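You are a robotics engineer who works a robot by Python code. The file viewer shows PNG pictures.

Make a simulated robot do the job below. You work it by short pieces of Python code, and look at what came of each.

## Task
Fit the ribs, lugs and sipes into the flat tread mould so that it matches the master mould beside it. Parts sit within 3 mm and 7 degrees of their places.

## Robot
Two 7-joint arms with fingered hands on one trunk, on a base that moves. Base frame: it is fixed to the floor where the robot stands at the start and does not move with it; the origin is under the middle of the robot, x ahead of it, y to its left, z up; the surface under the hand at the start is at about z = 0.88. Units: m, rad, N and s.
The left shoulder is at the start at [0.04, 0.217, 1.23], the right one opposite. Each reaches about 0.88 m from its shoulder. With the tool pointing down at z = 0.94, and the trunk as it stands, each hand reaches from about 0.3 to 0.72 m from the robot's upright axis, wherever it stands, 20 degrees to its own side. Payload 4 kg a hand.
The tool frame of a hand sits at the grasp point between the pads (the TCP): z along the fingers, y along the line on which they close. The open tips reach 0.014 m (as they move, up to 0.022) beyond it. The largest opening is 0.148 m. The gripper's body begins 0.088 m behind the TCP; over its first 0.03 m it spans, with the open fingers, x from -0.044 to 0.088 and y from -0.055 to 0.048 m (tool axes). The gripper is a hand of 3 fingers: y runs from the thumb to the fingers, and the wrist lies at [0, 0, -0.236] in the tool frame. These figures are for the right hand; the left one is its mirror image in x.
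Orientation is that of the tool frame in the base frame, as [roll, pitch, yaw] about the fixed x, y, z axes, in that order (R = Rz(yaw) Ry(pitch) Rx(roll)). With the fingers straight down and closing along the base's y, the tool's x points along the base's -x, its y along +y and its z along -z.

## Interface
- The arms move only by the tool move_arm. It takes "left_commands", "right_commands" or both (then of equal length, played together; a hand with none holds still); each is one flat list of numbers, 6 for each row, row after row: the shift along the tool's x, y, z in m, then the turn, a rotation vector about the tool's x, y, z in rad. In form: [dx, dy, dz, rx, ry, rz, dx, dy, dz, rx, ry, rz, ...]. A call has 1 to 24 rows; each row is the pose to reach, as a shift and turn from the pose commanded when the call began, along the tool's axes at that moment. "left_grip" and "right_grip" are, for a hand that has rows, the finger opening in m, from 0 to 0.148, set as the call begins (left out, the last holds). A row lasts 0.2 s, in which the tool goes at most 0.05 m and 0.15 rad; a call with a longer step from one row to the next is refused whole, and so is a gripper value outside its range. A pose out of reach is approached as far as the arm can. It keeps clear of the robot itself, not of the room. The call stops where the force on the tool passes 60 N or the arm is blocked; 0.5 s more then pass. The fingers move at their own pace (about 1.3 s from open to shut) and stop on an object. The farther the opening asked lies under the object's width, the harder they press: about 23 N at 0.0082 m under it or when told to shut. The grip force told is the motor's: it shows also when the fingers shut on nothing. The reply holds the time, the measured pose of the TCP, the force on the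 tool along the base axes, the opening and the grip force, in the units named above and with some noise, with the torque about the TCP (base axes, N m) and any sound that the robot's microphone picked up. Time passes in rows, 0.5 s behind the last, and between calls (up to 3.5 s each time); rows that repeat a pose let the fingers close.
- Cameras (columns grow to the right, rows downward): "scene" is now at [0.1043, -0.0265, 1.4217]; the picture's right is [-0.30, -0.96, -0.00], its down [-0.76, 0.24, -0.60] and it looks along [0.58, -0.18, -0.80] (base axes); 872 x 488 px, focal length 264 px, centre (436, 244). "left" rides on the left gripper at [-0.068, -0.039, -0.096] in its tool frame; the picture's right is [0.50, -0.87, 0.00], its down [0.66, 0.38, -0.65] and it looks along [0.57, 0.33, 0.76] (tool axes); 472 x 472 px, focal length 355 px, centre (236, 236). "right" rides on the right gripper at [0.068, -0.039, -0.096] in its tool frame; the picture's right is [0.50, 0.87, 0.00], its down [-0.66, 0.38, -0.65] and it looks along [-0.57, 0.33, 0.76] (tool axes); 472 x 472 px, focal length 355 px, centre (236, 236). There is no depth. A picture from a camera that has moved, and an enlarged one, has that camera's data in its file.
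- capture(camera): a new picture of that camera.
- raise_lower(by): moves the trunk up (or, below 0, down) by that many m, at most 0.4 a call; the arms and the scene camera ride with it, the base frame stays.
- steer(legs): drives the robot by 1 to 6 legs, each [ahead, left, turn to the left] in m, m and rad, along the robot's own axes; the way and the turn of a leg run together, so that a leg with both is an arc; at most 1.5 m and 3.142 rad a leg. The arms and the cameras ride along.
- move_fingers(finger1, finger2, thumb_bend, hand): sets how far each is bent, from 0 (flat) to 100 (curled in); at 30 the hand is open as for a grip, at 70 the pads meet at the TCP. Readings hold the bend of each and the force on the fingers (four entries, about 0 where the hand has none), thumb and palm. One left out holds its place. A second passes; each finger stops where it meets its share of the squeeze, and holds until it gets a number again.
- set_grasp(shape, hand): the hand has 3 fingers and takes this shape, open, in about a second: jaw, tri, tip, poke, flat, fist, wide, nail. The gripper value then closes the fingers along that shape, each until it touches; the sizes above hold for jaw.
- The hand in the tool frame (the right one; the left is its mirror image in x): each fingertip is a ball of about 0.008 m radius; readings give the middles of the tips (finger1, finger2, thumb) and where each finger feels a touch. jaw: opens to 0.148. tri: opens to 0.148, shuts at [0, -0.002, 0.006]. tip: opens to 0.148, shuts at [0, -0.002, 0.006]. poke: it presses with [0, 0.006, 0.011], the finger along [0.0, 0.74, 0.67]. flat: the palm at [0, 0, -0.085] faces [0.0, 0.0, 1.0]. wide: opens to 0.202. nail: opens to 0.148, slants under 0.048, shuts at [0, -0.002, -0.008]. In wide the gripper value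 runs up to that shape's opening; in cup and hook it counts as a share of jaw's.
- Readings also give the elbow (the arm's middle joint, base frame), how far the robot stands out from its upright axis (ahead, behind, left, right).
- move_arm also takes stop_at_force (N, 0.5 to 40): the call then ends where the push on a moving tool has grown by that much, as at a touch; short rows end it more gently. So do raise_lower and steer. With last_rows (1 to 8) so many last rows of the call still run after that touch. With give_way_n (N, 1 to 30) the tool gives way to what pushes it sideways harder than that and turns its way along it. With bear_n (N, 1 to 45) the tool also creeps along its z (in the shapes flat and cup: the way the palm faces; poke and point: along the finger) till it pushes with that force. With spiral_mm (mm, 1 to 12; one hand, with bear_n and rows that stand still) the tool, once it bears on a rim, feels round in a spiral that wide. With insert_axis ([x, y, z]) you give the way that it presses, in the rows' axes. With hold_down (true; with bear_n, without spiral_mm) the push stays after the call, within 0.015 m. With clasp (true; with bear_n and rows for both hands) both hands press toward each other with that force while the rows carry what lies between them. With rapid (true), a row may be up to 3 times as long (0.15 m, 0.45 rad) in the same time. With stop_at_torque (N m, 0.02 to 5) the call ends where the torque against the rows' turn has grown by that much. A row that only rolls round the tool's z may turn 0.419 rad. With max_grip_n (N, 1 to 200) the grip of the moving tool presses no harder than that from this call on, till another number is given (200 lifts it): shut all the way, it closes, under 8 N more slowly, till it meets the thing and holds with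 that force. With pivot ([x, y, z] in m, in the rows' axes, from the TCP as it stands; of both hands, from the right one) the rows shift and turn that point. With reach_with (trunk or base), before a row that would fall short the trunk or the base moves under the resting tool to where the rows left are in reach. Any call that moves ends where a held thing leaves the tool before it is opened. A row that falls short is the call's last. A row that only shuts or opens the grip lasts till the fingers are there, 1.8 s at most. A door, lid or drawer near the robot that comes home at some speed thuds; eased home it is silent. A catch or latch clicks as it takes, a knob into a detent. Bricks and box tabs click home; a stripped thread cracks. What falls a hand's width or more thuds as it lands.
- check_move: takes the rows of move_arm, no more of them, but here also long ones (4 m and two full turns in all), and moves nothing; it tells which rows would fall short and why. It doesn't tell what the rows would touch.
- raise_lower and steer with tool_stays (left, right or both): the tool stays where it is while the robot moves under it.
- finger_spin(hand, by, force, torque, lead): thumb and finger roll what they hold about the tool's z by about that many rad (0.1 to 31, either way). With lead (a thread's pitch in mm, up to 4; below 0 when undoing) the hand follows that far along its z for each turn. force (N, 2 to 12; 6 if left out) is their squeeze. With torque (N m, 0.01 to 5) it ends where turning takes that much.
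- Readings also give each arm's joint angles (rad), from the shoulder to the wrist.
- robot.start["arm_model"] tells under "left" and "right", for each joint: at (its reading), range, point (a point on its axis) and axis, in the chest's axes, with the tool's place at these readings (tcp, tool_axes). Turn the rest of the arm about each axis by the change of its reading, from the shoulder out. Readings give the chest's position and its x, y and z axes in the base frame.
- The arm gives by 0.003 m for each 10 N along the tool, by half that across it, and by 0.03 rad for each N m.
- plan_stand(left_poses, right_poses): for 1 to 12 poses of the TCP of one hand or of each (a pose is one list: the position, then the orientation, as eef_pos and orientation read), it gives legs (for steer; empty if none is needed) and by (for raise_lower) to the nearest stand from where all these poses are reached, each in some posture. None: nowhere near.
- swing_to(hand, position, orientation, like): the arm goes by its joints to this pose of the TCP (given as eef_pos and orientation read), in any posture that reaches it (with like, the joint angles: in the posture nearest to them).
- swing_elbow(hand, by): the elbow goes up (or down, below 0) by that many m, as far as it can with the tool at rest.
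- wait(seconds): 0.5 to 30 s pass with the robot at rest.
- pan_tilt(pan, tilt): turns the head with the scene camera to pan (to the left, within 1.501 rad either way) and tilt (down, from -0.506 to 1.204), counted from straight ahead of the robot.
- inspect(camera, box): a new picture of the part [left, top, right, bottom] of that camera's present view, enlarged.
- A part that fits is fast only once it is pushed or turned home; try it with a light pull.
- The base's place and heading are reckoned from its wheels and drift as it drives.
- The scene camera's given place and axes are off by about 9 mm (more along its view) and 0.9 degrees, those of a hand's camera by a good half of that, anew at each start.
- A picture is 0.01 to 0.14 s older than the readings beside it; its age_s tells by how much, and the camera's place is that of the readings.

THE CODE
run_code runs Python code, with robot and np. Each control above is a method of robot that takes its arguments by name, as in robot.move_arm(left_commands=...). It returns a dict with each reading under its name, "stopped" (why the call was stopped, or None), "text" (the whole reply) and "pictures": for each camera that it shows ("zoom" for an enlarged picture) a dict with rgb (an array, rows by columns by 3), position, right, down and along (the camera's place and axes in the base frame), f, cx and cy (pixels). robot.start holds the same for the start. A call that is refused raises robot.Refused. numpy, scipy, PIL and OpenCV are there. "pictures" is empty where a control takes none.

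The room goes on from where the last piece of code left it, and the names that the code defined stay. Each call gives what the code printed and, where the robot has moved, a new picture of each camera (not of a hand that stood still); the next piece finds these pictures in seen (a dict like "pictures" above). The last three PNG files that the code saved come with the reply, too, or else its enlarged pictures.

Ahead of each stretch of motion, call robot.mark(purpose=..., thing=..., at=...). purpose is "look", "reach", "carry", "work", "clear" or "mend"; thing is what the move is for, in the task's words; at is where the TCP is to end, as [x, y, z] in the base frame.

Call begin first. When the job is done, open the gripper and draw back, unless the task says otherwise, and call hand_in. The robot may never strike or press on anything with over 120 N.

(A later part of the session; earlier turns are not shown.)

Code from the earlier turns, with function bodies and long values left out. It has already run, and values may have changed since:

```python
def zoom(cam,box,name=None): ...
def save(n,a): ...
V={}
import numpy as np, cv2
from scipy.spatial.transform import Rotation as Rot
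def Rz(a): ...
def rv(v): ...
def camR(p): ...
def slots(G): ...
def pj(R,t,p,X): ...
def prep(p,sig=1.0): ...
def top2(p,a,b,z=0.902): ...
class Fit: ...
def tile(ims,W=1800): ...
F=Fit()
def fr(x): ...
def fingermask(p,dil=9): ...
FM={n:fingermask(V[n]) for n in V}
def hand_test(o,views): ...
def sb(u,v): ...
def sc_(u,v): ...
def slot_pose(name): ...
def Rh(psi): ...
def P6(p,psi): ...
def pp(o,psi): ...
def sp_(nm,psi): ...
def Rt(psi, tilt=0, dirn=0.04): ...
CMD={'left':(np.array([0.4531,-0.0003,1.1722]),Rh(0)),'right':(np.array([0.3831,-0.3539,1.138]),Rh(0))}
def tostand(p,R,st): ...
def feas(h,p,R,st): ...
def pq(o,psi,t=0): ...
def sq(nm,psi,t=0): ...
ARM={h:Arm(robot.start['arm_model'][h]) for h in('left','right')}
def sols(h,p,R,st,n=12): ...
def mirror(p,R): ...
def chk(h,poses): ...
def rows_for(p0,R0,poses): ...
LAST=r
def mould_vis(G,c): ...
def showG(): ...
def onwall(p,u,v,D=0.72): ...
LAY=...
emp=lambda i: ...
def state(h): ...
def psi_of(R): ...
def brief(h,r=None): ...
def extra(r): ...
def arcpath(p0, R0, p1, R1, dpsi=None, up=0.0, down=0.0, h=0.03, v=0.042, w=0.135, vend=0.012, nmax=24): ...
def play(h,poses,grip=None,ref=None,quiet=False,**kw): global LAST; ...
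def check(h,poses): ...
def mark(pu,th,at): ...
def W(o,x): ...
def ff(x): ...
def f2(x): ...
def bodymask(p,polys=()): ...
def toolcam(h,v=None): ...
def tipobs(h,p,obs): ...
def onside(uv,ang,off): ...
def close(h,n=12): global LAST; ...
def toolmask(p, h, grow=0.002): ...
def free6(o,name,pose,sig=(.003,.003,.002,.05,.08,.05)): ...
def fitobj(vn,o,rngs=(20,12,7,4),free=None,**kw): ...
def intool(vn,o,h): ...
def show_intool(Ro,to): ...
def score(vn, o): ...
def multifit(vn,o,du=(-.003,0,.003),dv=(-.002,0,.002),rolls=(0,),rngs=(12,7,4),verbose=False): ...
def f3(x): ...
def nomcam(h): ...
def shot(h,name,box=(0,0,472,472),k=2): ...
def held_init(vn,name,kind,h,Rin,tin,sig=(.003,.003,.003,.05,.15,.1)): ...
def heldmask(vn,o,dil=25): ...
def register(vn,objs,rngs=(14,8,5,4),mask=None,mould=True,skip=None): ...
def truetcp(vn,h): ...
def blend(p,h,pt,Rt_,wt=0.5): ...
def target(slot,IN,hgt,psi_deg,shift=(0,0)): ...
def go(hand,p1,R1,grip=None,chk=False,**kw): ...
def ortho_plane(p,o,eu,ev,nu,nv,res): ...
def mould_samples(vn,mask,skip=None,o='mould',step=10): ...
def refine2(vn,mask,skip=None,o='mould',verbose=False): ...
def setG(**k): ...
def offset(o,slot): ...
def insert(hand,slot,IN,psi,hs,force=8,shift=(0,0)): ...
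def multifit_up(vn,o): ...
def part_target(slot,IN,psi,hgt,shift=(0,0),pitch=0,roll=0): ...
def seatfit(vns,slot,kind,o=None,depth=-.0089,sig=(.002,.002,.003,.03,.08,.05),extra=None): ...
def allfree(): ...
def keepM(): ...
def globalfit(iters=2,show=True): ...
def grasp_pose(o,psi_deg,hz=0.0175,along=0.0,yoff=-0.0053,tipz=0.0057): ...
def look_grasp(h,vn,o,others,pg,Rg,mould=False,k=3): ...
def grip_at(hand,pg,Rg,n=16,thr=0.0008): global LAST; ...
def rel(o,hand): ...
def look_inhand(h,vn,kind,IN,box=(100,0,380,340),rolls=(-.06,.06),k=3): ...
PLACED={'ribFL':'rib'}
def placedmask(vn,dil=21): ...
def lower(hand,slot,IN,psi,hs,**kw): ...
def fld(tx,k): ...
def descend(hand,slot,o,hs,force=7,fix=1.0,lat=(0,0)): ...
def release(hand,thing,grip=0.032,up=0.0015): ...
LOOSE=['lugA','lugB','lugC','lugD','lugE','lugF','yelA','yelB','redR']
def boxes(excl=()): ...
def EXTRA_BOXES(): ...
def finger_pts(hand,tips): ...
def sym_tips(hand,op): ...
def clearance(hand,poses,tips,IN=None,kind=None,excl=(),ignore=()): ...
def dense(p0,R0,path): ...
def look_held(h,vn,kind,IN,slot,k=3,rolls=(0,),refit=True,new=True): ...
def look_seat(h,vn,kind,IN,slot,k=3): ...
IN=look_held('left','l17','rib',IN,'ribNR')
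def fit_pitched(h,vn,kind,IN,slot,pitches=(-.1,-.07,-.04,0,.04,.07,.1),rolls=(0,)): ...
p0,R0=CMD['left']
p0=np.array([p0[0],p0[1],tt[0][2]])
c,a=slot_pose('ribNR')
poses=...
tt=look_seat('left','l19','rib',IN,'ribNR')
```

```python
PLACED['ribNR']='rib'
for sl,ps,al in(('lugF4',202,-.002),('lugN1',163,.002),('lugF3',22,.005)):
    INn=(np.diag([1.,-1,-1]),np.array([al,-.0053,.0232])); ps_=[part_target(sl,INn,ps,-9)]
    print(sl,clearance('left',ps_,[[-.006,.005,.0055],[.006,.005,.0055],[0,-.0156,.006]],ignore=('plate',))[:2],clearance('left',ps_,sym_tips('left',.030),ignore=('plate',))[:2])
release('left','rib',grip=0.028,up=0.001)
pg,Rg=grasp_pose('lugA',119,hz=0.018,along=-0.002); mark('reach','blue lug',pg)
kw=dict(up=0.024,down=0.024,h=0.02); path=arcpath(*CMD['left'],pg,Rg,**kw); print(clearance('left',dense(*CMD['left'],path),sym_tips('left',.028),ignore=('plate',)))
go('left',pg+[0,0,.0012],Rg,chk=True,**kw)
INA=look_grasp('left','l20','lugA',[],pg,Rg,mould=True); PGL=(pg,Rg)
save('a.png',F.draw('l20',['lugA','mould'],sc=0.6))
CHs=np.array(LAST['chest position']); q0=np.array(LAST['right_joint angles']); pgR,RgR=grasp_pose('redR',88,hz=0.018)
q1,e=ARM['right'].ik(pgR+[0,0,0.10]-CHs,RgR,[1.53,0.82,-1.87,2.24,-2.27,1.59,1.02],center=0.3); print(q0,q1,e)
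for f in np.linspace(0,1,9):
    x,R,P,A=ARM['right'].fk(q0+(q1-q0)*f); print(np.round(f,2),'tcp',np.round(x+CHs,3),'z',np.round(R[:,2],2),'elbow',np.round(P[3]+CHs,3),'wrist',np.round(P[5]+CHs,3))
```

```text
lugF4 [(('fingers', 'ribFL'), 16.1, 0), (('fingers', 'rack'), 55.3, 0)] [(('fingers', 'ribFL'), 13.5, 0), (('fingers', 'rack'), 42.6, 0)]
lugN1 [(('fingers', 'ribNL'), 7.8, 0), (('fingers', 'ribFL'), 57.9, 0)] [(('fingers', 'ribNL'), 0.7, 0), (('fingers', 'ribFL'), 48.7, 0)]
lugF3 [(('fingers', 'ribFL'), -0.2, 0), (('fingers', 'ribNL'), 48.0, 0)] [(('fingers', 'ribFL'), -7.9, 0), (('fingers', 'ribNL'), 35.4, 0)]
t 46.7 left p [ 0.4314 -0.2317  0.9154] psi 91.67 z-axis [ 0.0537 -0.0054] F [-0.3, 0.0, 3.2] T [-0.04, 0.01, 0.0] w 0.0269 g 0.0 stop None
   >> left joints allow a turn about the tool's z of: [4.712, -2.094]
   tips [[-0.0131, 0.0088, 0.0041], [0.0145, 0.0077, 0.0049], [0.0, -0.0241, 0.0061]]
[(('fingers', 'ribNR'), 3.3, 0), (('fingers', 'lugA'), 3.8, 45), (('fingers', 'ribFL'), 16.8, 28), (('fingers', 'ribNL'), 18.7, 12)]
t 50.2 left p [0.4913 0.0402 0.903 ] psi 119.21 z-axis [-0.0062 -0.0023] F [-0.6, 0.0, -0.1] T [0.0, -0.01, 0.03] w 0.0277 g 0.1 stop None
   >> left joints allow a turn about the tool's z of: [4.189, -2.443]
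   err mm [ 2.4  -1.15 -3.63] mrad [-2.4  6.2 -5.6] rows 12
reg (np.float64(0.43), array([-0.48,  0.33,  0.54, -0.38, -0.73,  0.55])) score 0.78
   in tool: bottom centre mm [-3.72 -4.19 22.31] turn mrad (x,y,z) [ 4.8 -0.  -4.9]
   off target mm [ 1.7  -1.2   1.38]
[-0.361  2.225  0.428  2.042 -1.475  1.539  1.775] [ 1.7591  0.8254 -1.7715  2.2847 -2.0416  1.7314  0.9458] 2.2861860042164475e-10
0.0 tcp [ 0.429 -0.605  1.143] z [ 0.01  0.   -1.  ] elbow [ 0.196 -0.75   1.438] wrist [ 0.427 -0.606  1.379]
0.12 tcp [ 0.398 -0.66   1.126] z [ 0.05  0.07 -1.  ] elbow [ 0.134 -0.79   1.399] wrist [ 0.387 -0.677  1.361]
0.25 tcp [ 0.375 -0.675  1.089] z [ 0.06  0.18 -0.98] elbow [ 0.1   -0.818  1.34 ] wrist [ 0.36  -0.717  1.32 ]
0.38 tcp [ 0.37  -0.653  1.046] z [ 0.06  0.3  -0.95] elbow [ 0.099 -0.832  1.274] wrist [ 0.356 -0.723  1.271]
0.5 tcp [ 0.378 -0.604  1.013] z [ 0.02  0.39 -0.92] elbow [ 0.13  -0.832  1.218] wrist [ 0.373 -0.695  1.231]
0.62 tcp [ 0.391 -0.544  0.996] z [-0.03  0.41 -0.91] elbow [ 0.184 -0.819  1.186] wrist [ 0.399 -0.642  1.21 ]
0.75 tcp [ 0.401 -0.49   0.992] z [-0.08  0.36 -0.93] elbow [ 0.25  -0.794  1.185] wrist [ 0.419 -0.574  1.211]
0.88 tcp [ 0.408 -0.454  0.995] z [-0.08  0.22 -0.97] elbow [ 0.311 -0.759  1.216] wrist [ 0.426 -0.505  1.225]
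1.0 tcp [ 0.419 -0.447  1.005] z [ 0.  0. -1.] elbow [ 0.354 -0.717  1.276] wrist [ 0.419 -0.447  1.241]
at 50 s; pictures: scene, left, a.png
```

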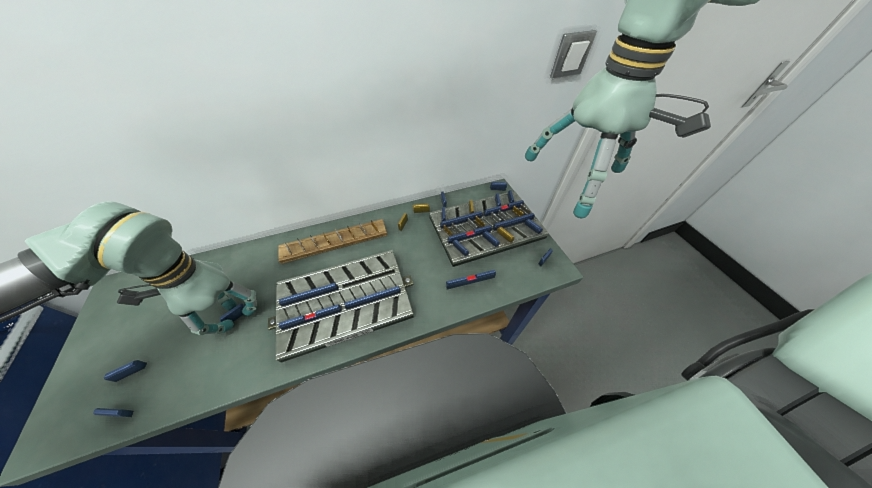

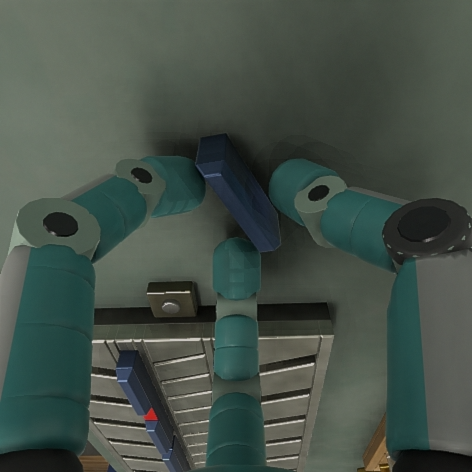

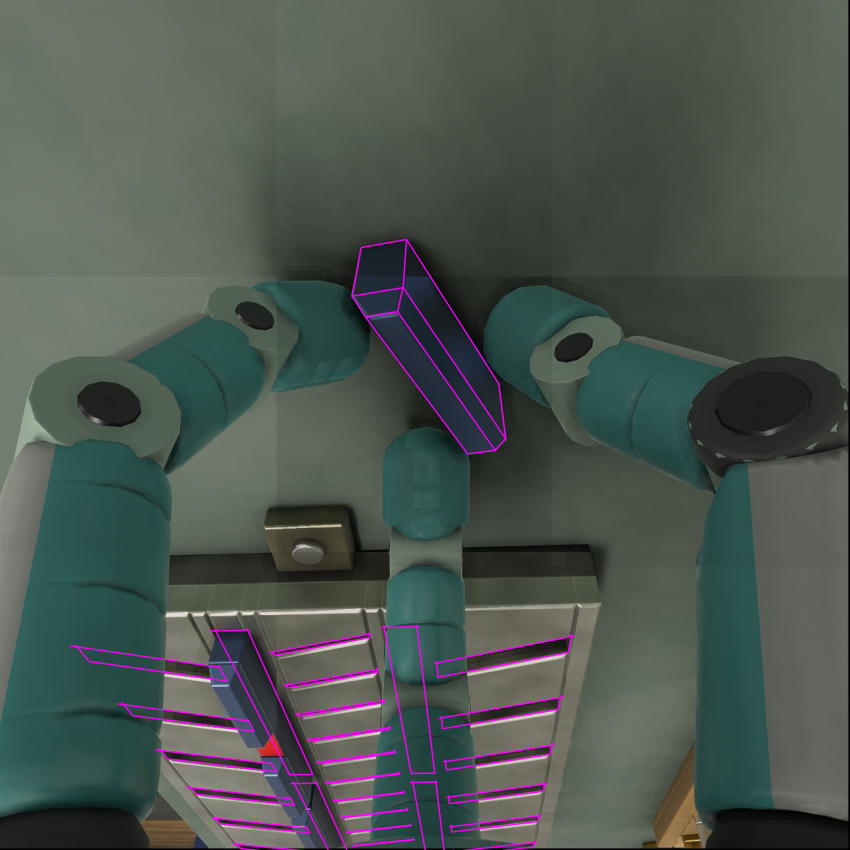

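```python
mark('reach','rib with red mark',pgR)
tgt=pgR+[0,0,0.095]
LAST=robot.swing_to(hand='right',position=[float(x) for x in tgt],orientation=[float(x) for x in Rot.from_matrix(RgR).as_euler('xyz')],like=[float(x) for x in q1])
brief('right'); extra(LAST); print(LAST['right_joint angles'],LAST['chest position']); brief('left')
CMD['right']=(tgt,RgR)
p=shot('right','r2',k=3)
save('a.png',F.draw('r2',['redR','mould','lugD','yelA'],sc=0.8))
```

```text
t 56.0 right p [ 0.4183 -0.4465  1.0004] psi 88.15 z-axis [-0.0006 -0.001 ] F [0.0, -1.7, 0.8] T [0.01, 0.03, 0.03] w 0.1479 g 0.0 stop None
[1.726, 0.822, -1.74, 2.304, -2.073, 1.758, 0.958] [0.055, -0.253, 1.2313]
t 56.0 left p [0.4914 0.0398 0.9028] psi 119.21 z-axis [-0.0062 -0.0023] F [-0.4, -0.4, 0.4] T [0.01, 0.0, -0.02] w 0.0277 g 0.0 stop None
at 56 s; pictures: scene, right, a.png
```

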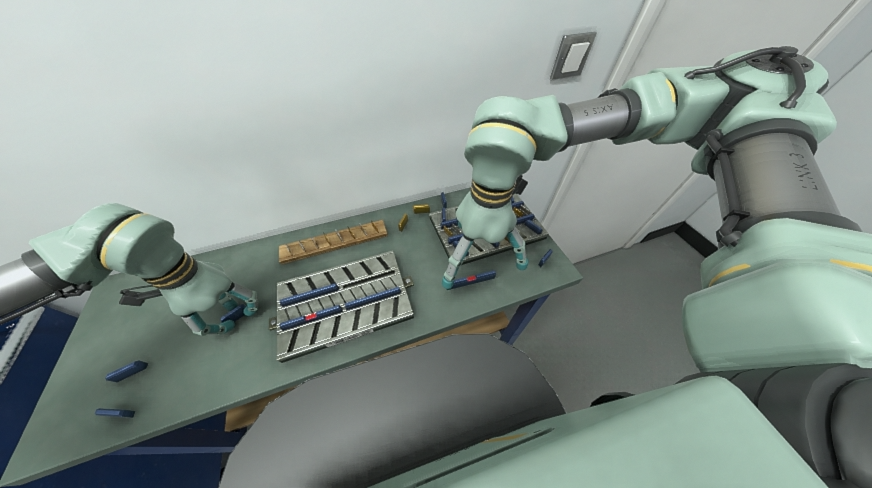

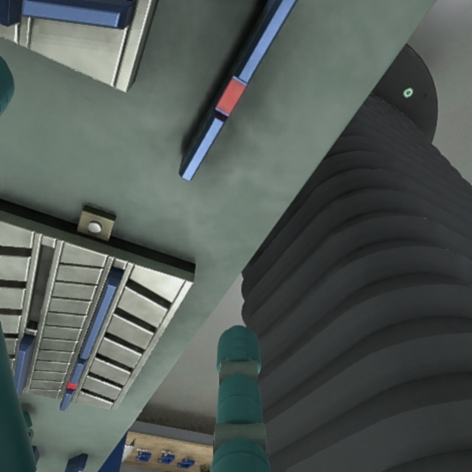

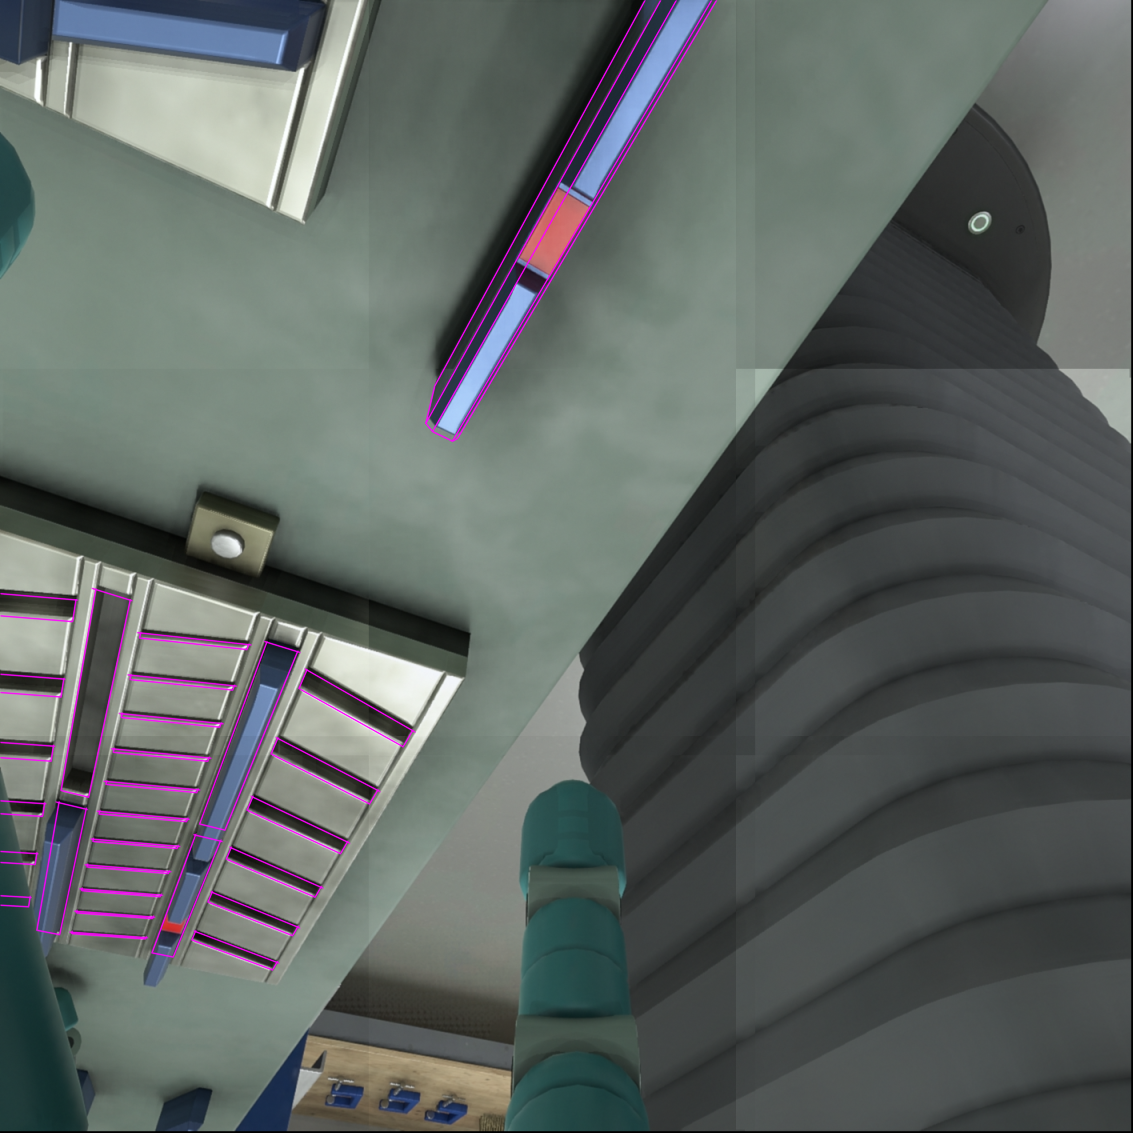

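```python
print(register('r2',['redR'],rngs=(14,10,7,4),mask=FM['r2']|placedmask('r2')))
F.X['tipsR2']=tipobs('right',V['r2'],[(lambda u:u[1,0],573/0.8,3)])
print(pj(*toolcam('right'),V['r2'],V['r2']['tips']),573/0.8)
globalfit(3)
CMD['right']=truetcp('r2','right'); print(CMD['right'][0],tgt,F.v['n.'+V['r2']['pid']]*1000)
pg,Rg=grasp_pose('redR',88,hz=0.018); mark('reach','rib with red mark',pg)
go('right',pg,Rg,grip=0.032,down=0.03,chk=True)
IN=look_grasp('right','r3','redR',[],pg,Rg,mould=False)
save('a.png',F.draw('r3',['redR','mould'],sc=0.7))
```

```text
(np.float64(0.28), array([-0.17,  1.4 ,  0.9 , -1.54, -0.72,  0.68]), array([0.2 , 0.3 , 0.47, 1.03, 1.34, 0.59]))
[[1515.8461  268.4793]
 [ 715.8122 1028.6218]
 [ -63.5542  247.3731]] 716.25
global 0.35
   cam.left [ 0.0001 -0.0003 -0.0083 -0.0102 -0.0037 -0.0058]
   cam.right [-0.0025  0.0029  0.0066  0.0043  0.0041 -0.0069]
   cam.scene [ 0.0018 -0.0022  0.0164  0.0076 -0.0004 -0.0013]
   o.mould [ 0.461  -0.1701  0.9029  0.0451  0.      0.    ]
   G.zt [0.8817]
[ 0.4189 -0.4458  1.0016] [ 0.4194 -0.447   1.0004] [ 0.2295  0.3744  0.3102 -0.4155 -0.325   0.2574]
t 57.6 right p [ 0.4235 -0.4481  0.9132] psi 88.14 z-axis [0.0407 0.0037] F [3.8, -0.9, 18.8] T [-0.04, -1.15, -0.08] w 0.0688 g 0.0 stop None
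   >> right joints allow a turn about the tool's z of: [2.618, -4.363]
   err mm [ 3.57 -0.85  7.8 ] mrad [  3.7 -40.7   1.1] rows 5
reg (np.float64(0.89), array([ 1.31, -1.17,  0.05, -0.14, -0.31, -0.14])) score 0.38
   in tool: bottom centre mm [-1.72  2.37 32.49] turn mrad (x,y,z) [-44.6   4.3   1.1]
   off target mm [ 1.85 -6.22 -8.85]
at 60 s; pictures: scene, right, a.png
```

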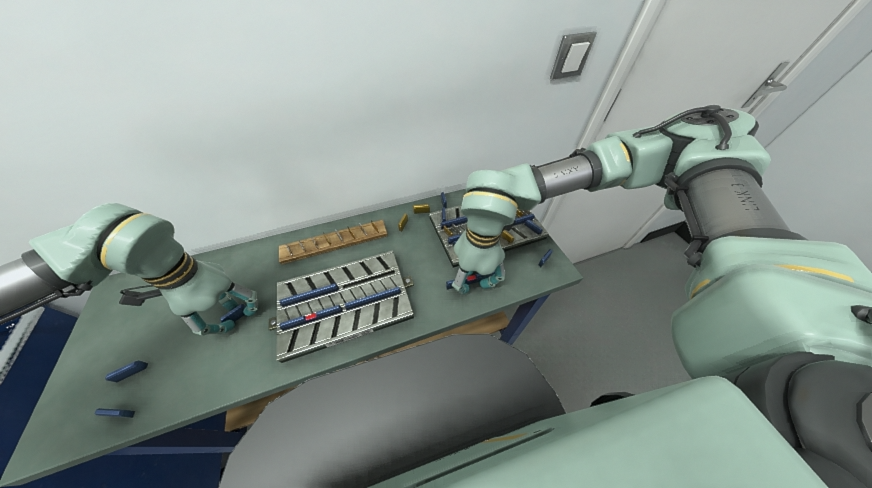

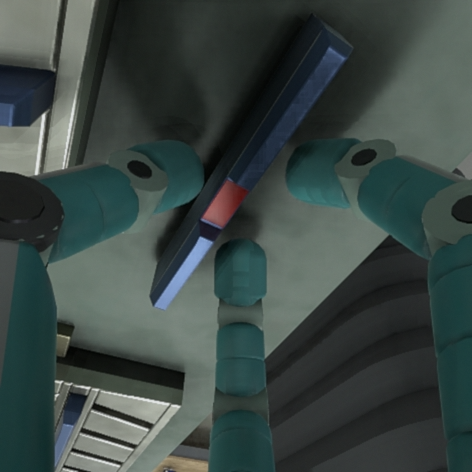

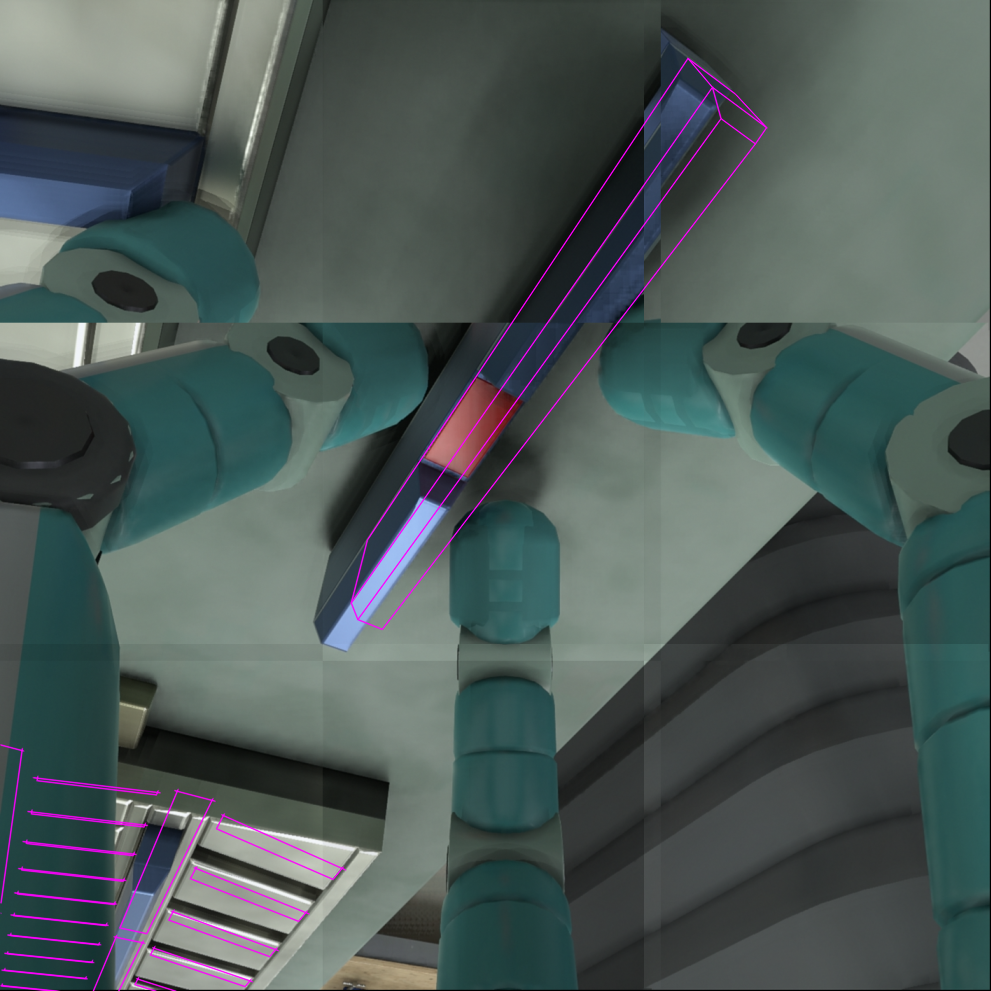

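```python
LAST=robot.wait(seconds=0.5); brief('right'); extra(LAST); print(LAST['right_fingertips'])
F.M=[m for m in F.M if m['v']!='r3']; CMD['right']=(pg,Rg)
IN=look_grasp('right','r4','redR',[],pg,Rg,mould=False)
mm=F.v['o.master'].copy()
# master pose in the present model, from the pictures before the touch
for rng in(20,12,6,3):
    for vn in('s1','r1'): F.match(vn,'master',rng,step=8,skip=emp)
    F.pr['o.master'][1][:]=[.05,.05,.05,.05,0,0]; F.solve(['o.master'],[m for m in F.M if m['o']=='master'],sig=max(1,rng/4))
print(mm,F.v['o.master'],F.stat('s1','master'),F.stat('r1','master'))
g=F.G();Ro,to=F.pose('master')
for nm,k in LAY.items():
    cx,cy,a,*_=slots(g)[nm]; F.v['o.M'+nm]=np.array([*(Ro@[cx,cy,-0.009]+to),a+F.v['o.master'][3],0,0])
sp=shot('scene','s8',box=(420,170,560,275),k=6)
save('a.png',tile([F.draw('r4',['redR','MlugF6','master'],sc=0.7),F.draw('s8',['master','lugD','lugE','lugF'])]))
```

```text
t 60.0 right p [ 0.4207 -0.449   0.9053] psi 87.93 z-axis [-0.0016  0.0011] F [0.8, 0.7, -0.6] T [0.01, 0.0, 0.02] w 0.0317 g 0.1 stop None
[[0.0208, 0.012, 0.0061], [-0.0212, 0.0124, 0.0057], [0.0002, -0.0235, 0.0061]]
reg (np.float64(0.34), array([-1.63,  0.97,  0.13,  0.13,  0.62, -1.73])) score 0.92
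   in tool: bottom centre mm [-0.34 -6.43 24.26] turn mrad (x,y,z) [ 2.4  0.7 -6.3]
   off target mm [ 0.31  1.07 -0.58]
[ 0.5626 -0.5492  0.8987  3.1842  0.      0.    ] [ 0.5656 -0.5487  0.903   3.1873  0.      0.    ] (142, 0.14, 0.21) (214, 0.51, 0.84)
at 60 s; pictures: scene, a.png
```

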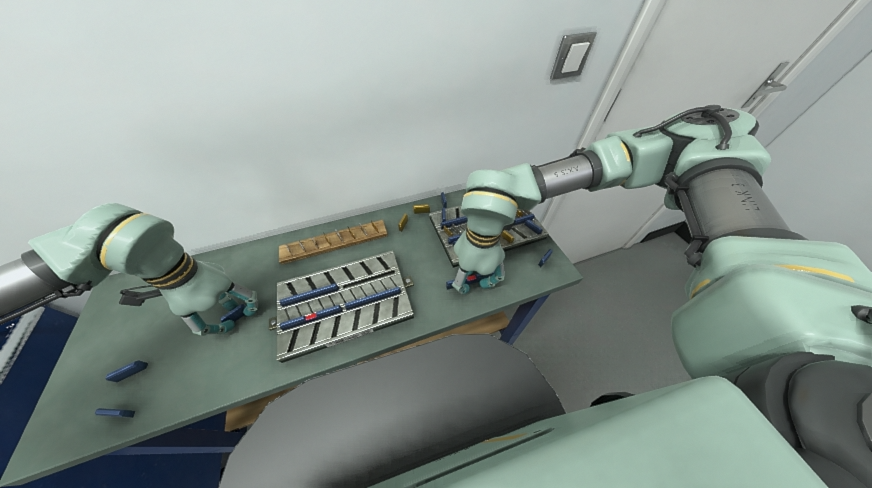

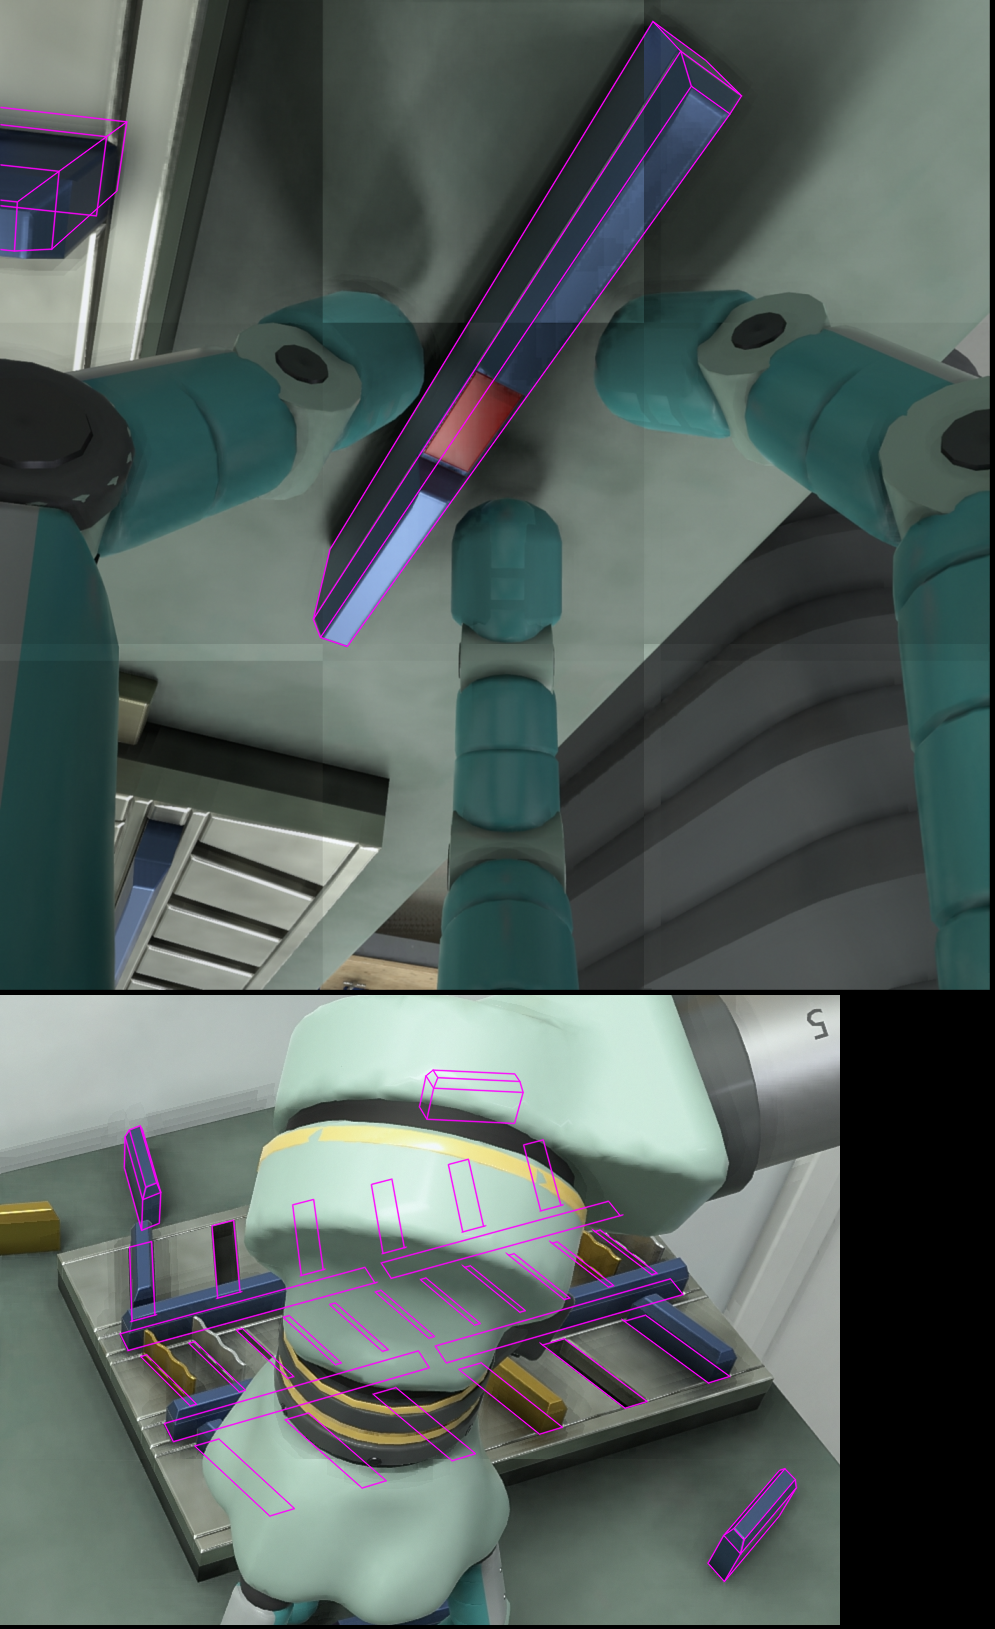

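```python
def tipfeat(h,p,v=None):
    R,t=toolcam(h,v); uv=pj(R,t,p,p['tips']); rr=p['f']*0.008/((p['tips']-t)@R[:,2]); return uv,rr
def measure_tips(h,p):
    a=p['rgb'].astype(np.float32)+8; m=((a[...,1]/a[...,0]>1.42)&(a[...,2]/a[...,1]<1.15)&(a[...,2]/a[...,0]>1.3)).astype(np.uint8); m=cv2.morphologyEx(m,cv2.MORPH_OPEN,np.ones((5,5),np.uint8))
    uv,rr=tipfeat(h,p); out=[]
    for i in range(3):
        yy,xx=np.nonzero(m); sel=np.hypot(xx-uv[i,0],yy-uv[i,1])<1.55*rr[i]; xx,yy=xx[sel],yy[sel]
        if i==1: top=yy.min(); band=(yy>uv[i,1])&(yy<uv[i,1]+30); out+=[(xx[band].min()+xx[band].max()+1)/2,top]
        else: out+=[xx.max()+1 if uv[i,0]<708 else xx.min(),yy[np.abs(xx-uv[i,0])<30].min()]
    return np.array(out,float).reshape(3,2)
K=[]
for n in('l8','l14','l20'):
    uv,rr=tipfeat('left',V[n]); K.append((measure_tips('left',V[n])-uv)/rr[:,None]); print(n,K[-1].ravel())
K=np.mean(K,0)*[-1,1]; mt=measure_tips('right',V['r4']); uv,rr=tipfeat('right',V['r4']); print(mt.ravel(),(uv+K*rr[:,None]).ravel())
def fn(v):
    uv,rr=tipfeat('right',V['r4'],v); return ((uv+K*rr[:,None]-mt)/4).ravel()
F.X['tipsR4']=(fn,['cam.right'])
F.M=[m for m in F.M if not(m['v']=='r4')]
print(register('r4',['MlugF6'],rngs=(20,12,8,5,4),mask=FM['r4']|placedmask('r4')))
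globalfit(3); print(fn(F.v)*4)
free6('redR','h_r4',[*F.v['o.redR'][:2],F.v['G.zt'][0],F.v['o.redR'][2],0,0],(.003,.003,.001,.05,0,0)); print(multifit('r4','h_r4'),F.v['o.h_r4'],F.v['o.redR']); IN=intool('r4','h_r4','right'); show_intool(*IN)
CMD['right']=truetcp('r4','right')
```

```text
l8 [ 0.9597 -1.4456 -0.0252 -0.973  -0.9089 -1.4065]
l14 [ 1.0144 -1.4817 -0.0054 -0.9701 -0.9058 -1.4163]
l20 [ 0.8232 -1.5413  0.0142 -0.855  -0.9217 -1.3148]
[850.  419.  724.5 712.  608.  418. ] [850.7025 420.3541 722.3699 719.5116 605.3699 426.3099]
(np.float64(0.4), array([-1.59,  0.33, -0.13,  0.02,  0.63, -6.8 ]), array([0.16, 0.34, 0.44, 1.59, 2.52, 1.08]))
global 0.349
   cam.left [ 0.0001  0.0001 -0.009  -0.0102 -0.0037 -0.0058]
   cam.right [-0.0027  0.0036  0.006   0.0045  0.0042 -0.007 ]
   cam.scene [ 0.0018 -0.0027  0.0158  0.0076 -0.0004 -0.0014]
   o.mould [ 0.4611 -0.17    0.9036  0.0452  0.      0.    ]
   G.zt [0.8825]
[ 1.0099 -3.722  -1.3479  2.01   -1.0205  3.1595]
(0.752, (67, np.float64(0.42))) [ 0.4268 -0.4476  0.8821 -1.6026  0.      0.    ] [ 0.4253 -0.4473 -1.6041]
   in tool: bottom centre mm [-1.13 -6.3  23.72] turn mrad (x,y,z) [ 1.7  0.3 -6.3]
at 60 s; pictures: none, as the robot has not moved
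```

```python
LOOSE.remove('redR')
grip_at('right',*CMD['right']); IN=look_inhand('right','r5','red',IN,box=(92,0,372,340))
pT,RT_=part_target('ribFR',IN,92,5.0); kw=dict(up=0.036,down=0.022,h=0.018)
path=arcpath(*CMD['right'],pT,RT_,**kw); cl_=clearance('right',dense(*CMD['right'],path),LAST['right_fingertips'],IN,'red'); print(len(path),cl_)
assert min(c[1] for c in cl_)>3.5
mark('carry','rib with red mark',part_target('ribFR',IN,92,-9)[0])
go('right',pT,RT_,chk=True,**kw)
IN=look_held('right','r6','red',IN,'ribFR')
save('a.png',F.draw('r6',['h_r6','mould'],sc=0.8))
```

```text
t 61.6 right p [ 0.4208 -0.4492  0.9049] psi 87.81 z-axis [-0.0016  0.0011] F [0.4, 0.3, 0.6] T [0.02, 0.02, 0.0] w 0.0099 g 15.4 stop None
   tips [[0.0053, 0.0027, 0.0058], [-0.0057, 0.003, 0.0048], [-0.0002, -0.0168, 0.0054]] [0.0, 0.1, 0.0, 0.0, 7.9, 0.1]
part (0.869, (93, np.float64(0.39)))
   in tool: bottom centre mm [-0.66 -6.9  22.48] turn mrad (x,y,z) [-25.1   6.6  -5.3]
11 [(('part', 'plate'), 5.0, 43), (('part', 'ribFL'), 9.0, 41), (('fingers', 'plate'), 13.4, 43), (('part', 'ribNR'), 22.3, 19)]
t 64.3 right p [ 0.4804 -0.2299  0.9304] psi 92.16 z-axis [0.0225 0.0029] F [0.2, -0.3, -2.4] T [0.01, 0.01, 0.0] w 0.0099 g 15.8 stop None
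   >> right joints allow a turn about the tool's z of: [2.443, -4.189]
   err mm [-2.03  1.97 -0.53] mrad [-4.8  2.3 -2.1] rows 11
reg (243, 0.36, 0.82) [ 0.81 -0.6   0.08 -0.58 -1.88  1.19] part (0.884, (89, np.float64(0.46)))
   in tool: bottom centre mm [-0.81 -6.7  22.47] turn mrad (x,y,z) [-31.3  -3.9  10.6]
   part in slot frame mm, mrad [1.44 0.41 5.25] [  5.8  -7.6 -17.8]
   true - cmd mm [-0.28  1.36  0.25] mrad [-3.1 -0.6 -2. ]
at 64 s; pictures: scene, right, a.png
```

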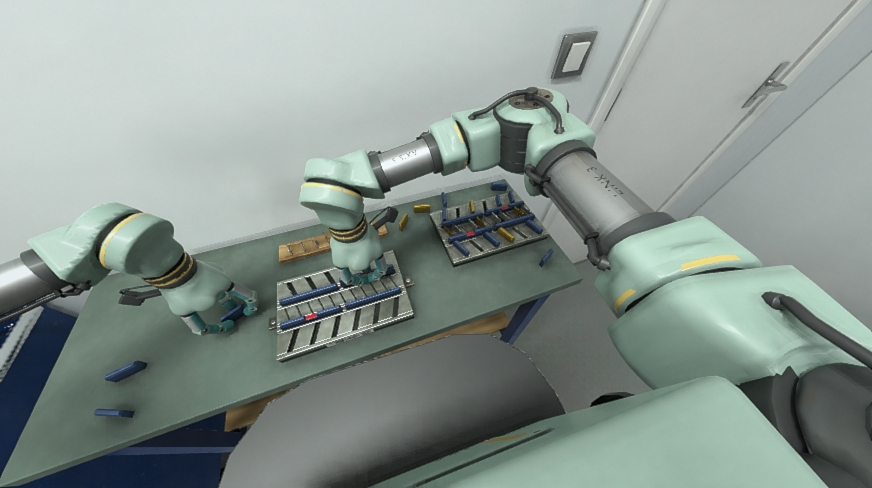

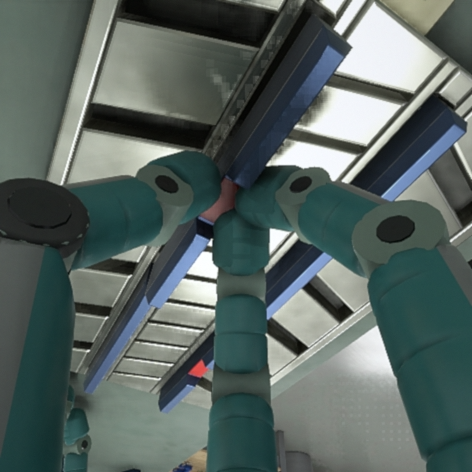

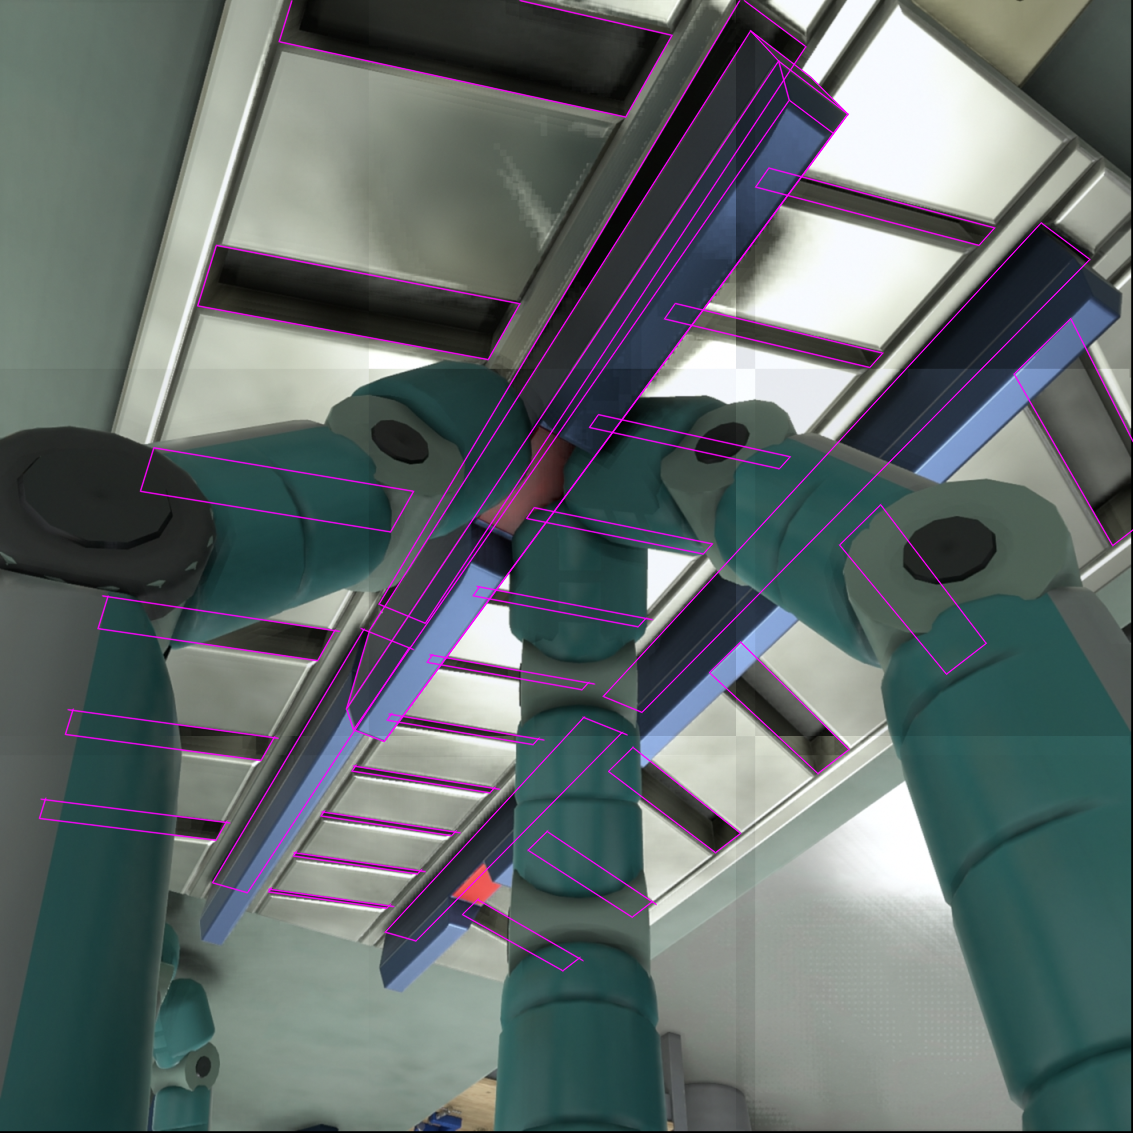

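```python
lower('right','ribFR',IN,92,[(4.2,(1.2,0),-0.02),(3.4,(1.1,0),-0.035)])
IN=look_held('right','r7','red',IN,'ribFR')
```

```text
t 64.9 right p [ 0.4824 -0.2317  0.9284] psi 93.37 z-axis [0.0307 0.0329] F [-0.1, -0.2, -1.1] T [0.02, -0.01, -0.01] w 0.0099 g 16.0 stop None
   >> right joints allow a turn about the tool's z of: [2.443, -4.189]
   err mm [-0.09 -0.12 -0.86] mrad [ 0.2 -1.   4.1] rows 2
reg (230, 0.47, 0.83) [-0.04  0.11  0.38 -1.14 -0.51 -0.73] part (0.88, (74, np.float64(0.49)))
   in tool: bottom centre mm [-0.71 -7.12 22.  ] turn mrad (x,y,z) [-19.2   7.2   5.8]
   part in slot frame mm, mrad [ 0.63 -0.8   4.09] [-13.7 -22.1   7.7]
   true - cmd mm [ 0.37 -0.33  0.19] mrad [-1.7 -1.6  3.3]
at 65 s; pictures: scene, 660_zoom.png, 661_zoom.png, 662_zoom.png
```

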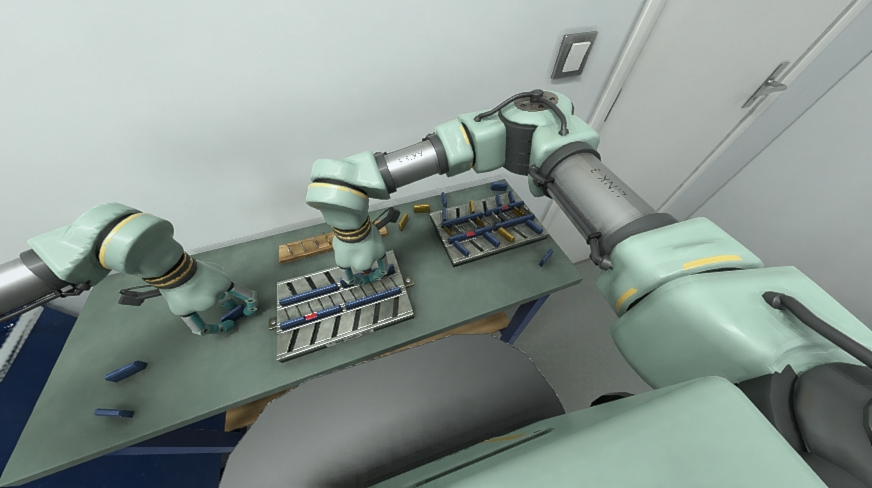

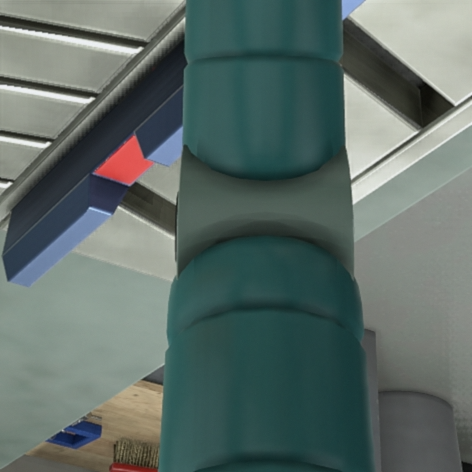

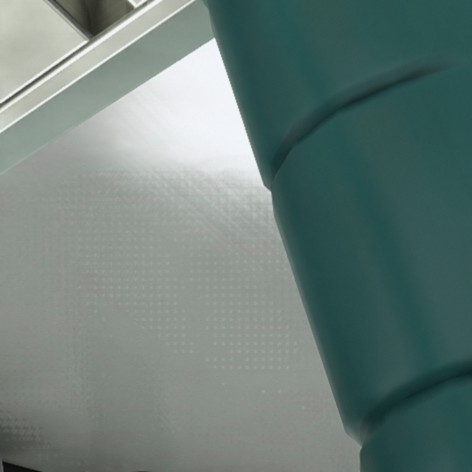

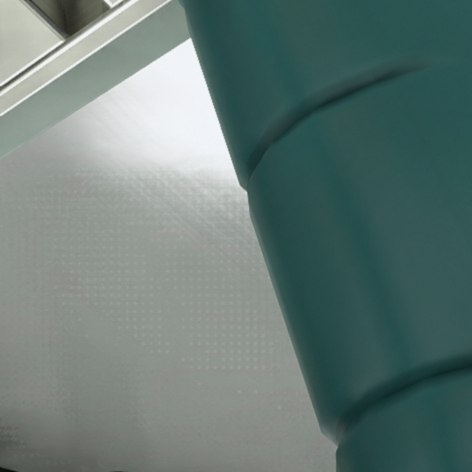

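```python
IN6=intool('r6','h_r6','right'); IN7=IN
za=shot('right','r7a',box=(125,245,203,323),k=6); zb=shot('right','r7b',box=(280,0,358,78),k=6)
ims=[]
for I_ in(IN6,IN7):
    held_init('r7','tmp','red','right',*I_); ims+=[F.draw('r7a',['tmp'],sc=1.8),F.draw('r7b',['tmp'],sc=1.8)]
save('a.png',tile(ims))
```

```text
at 65 s; pictures: a.png
```

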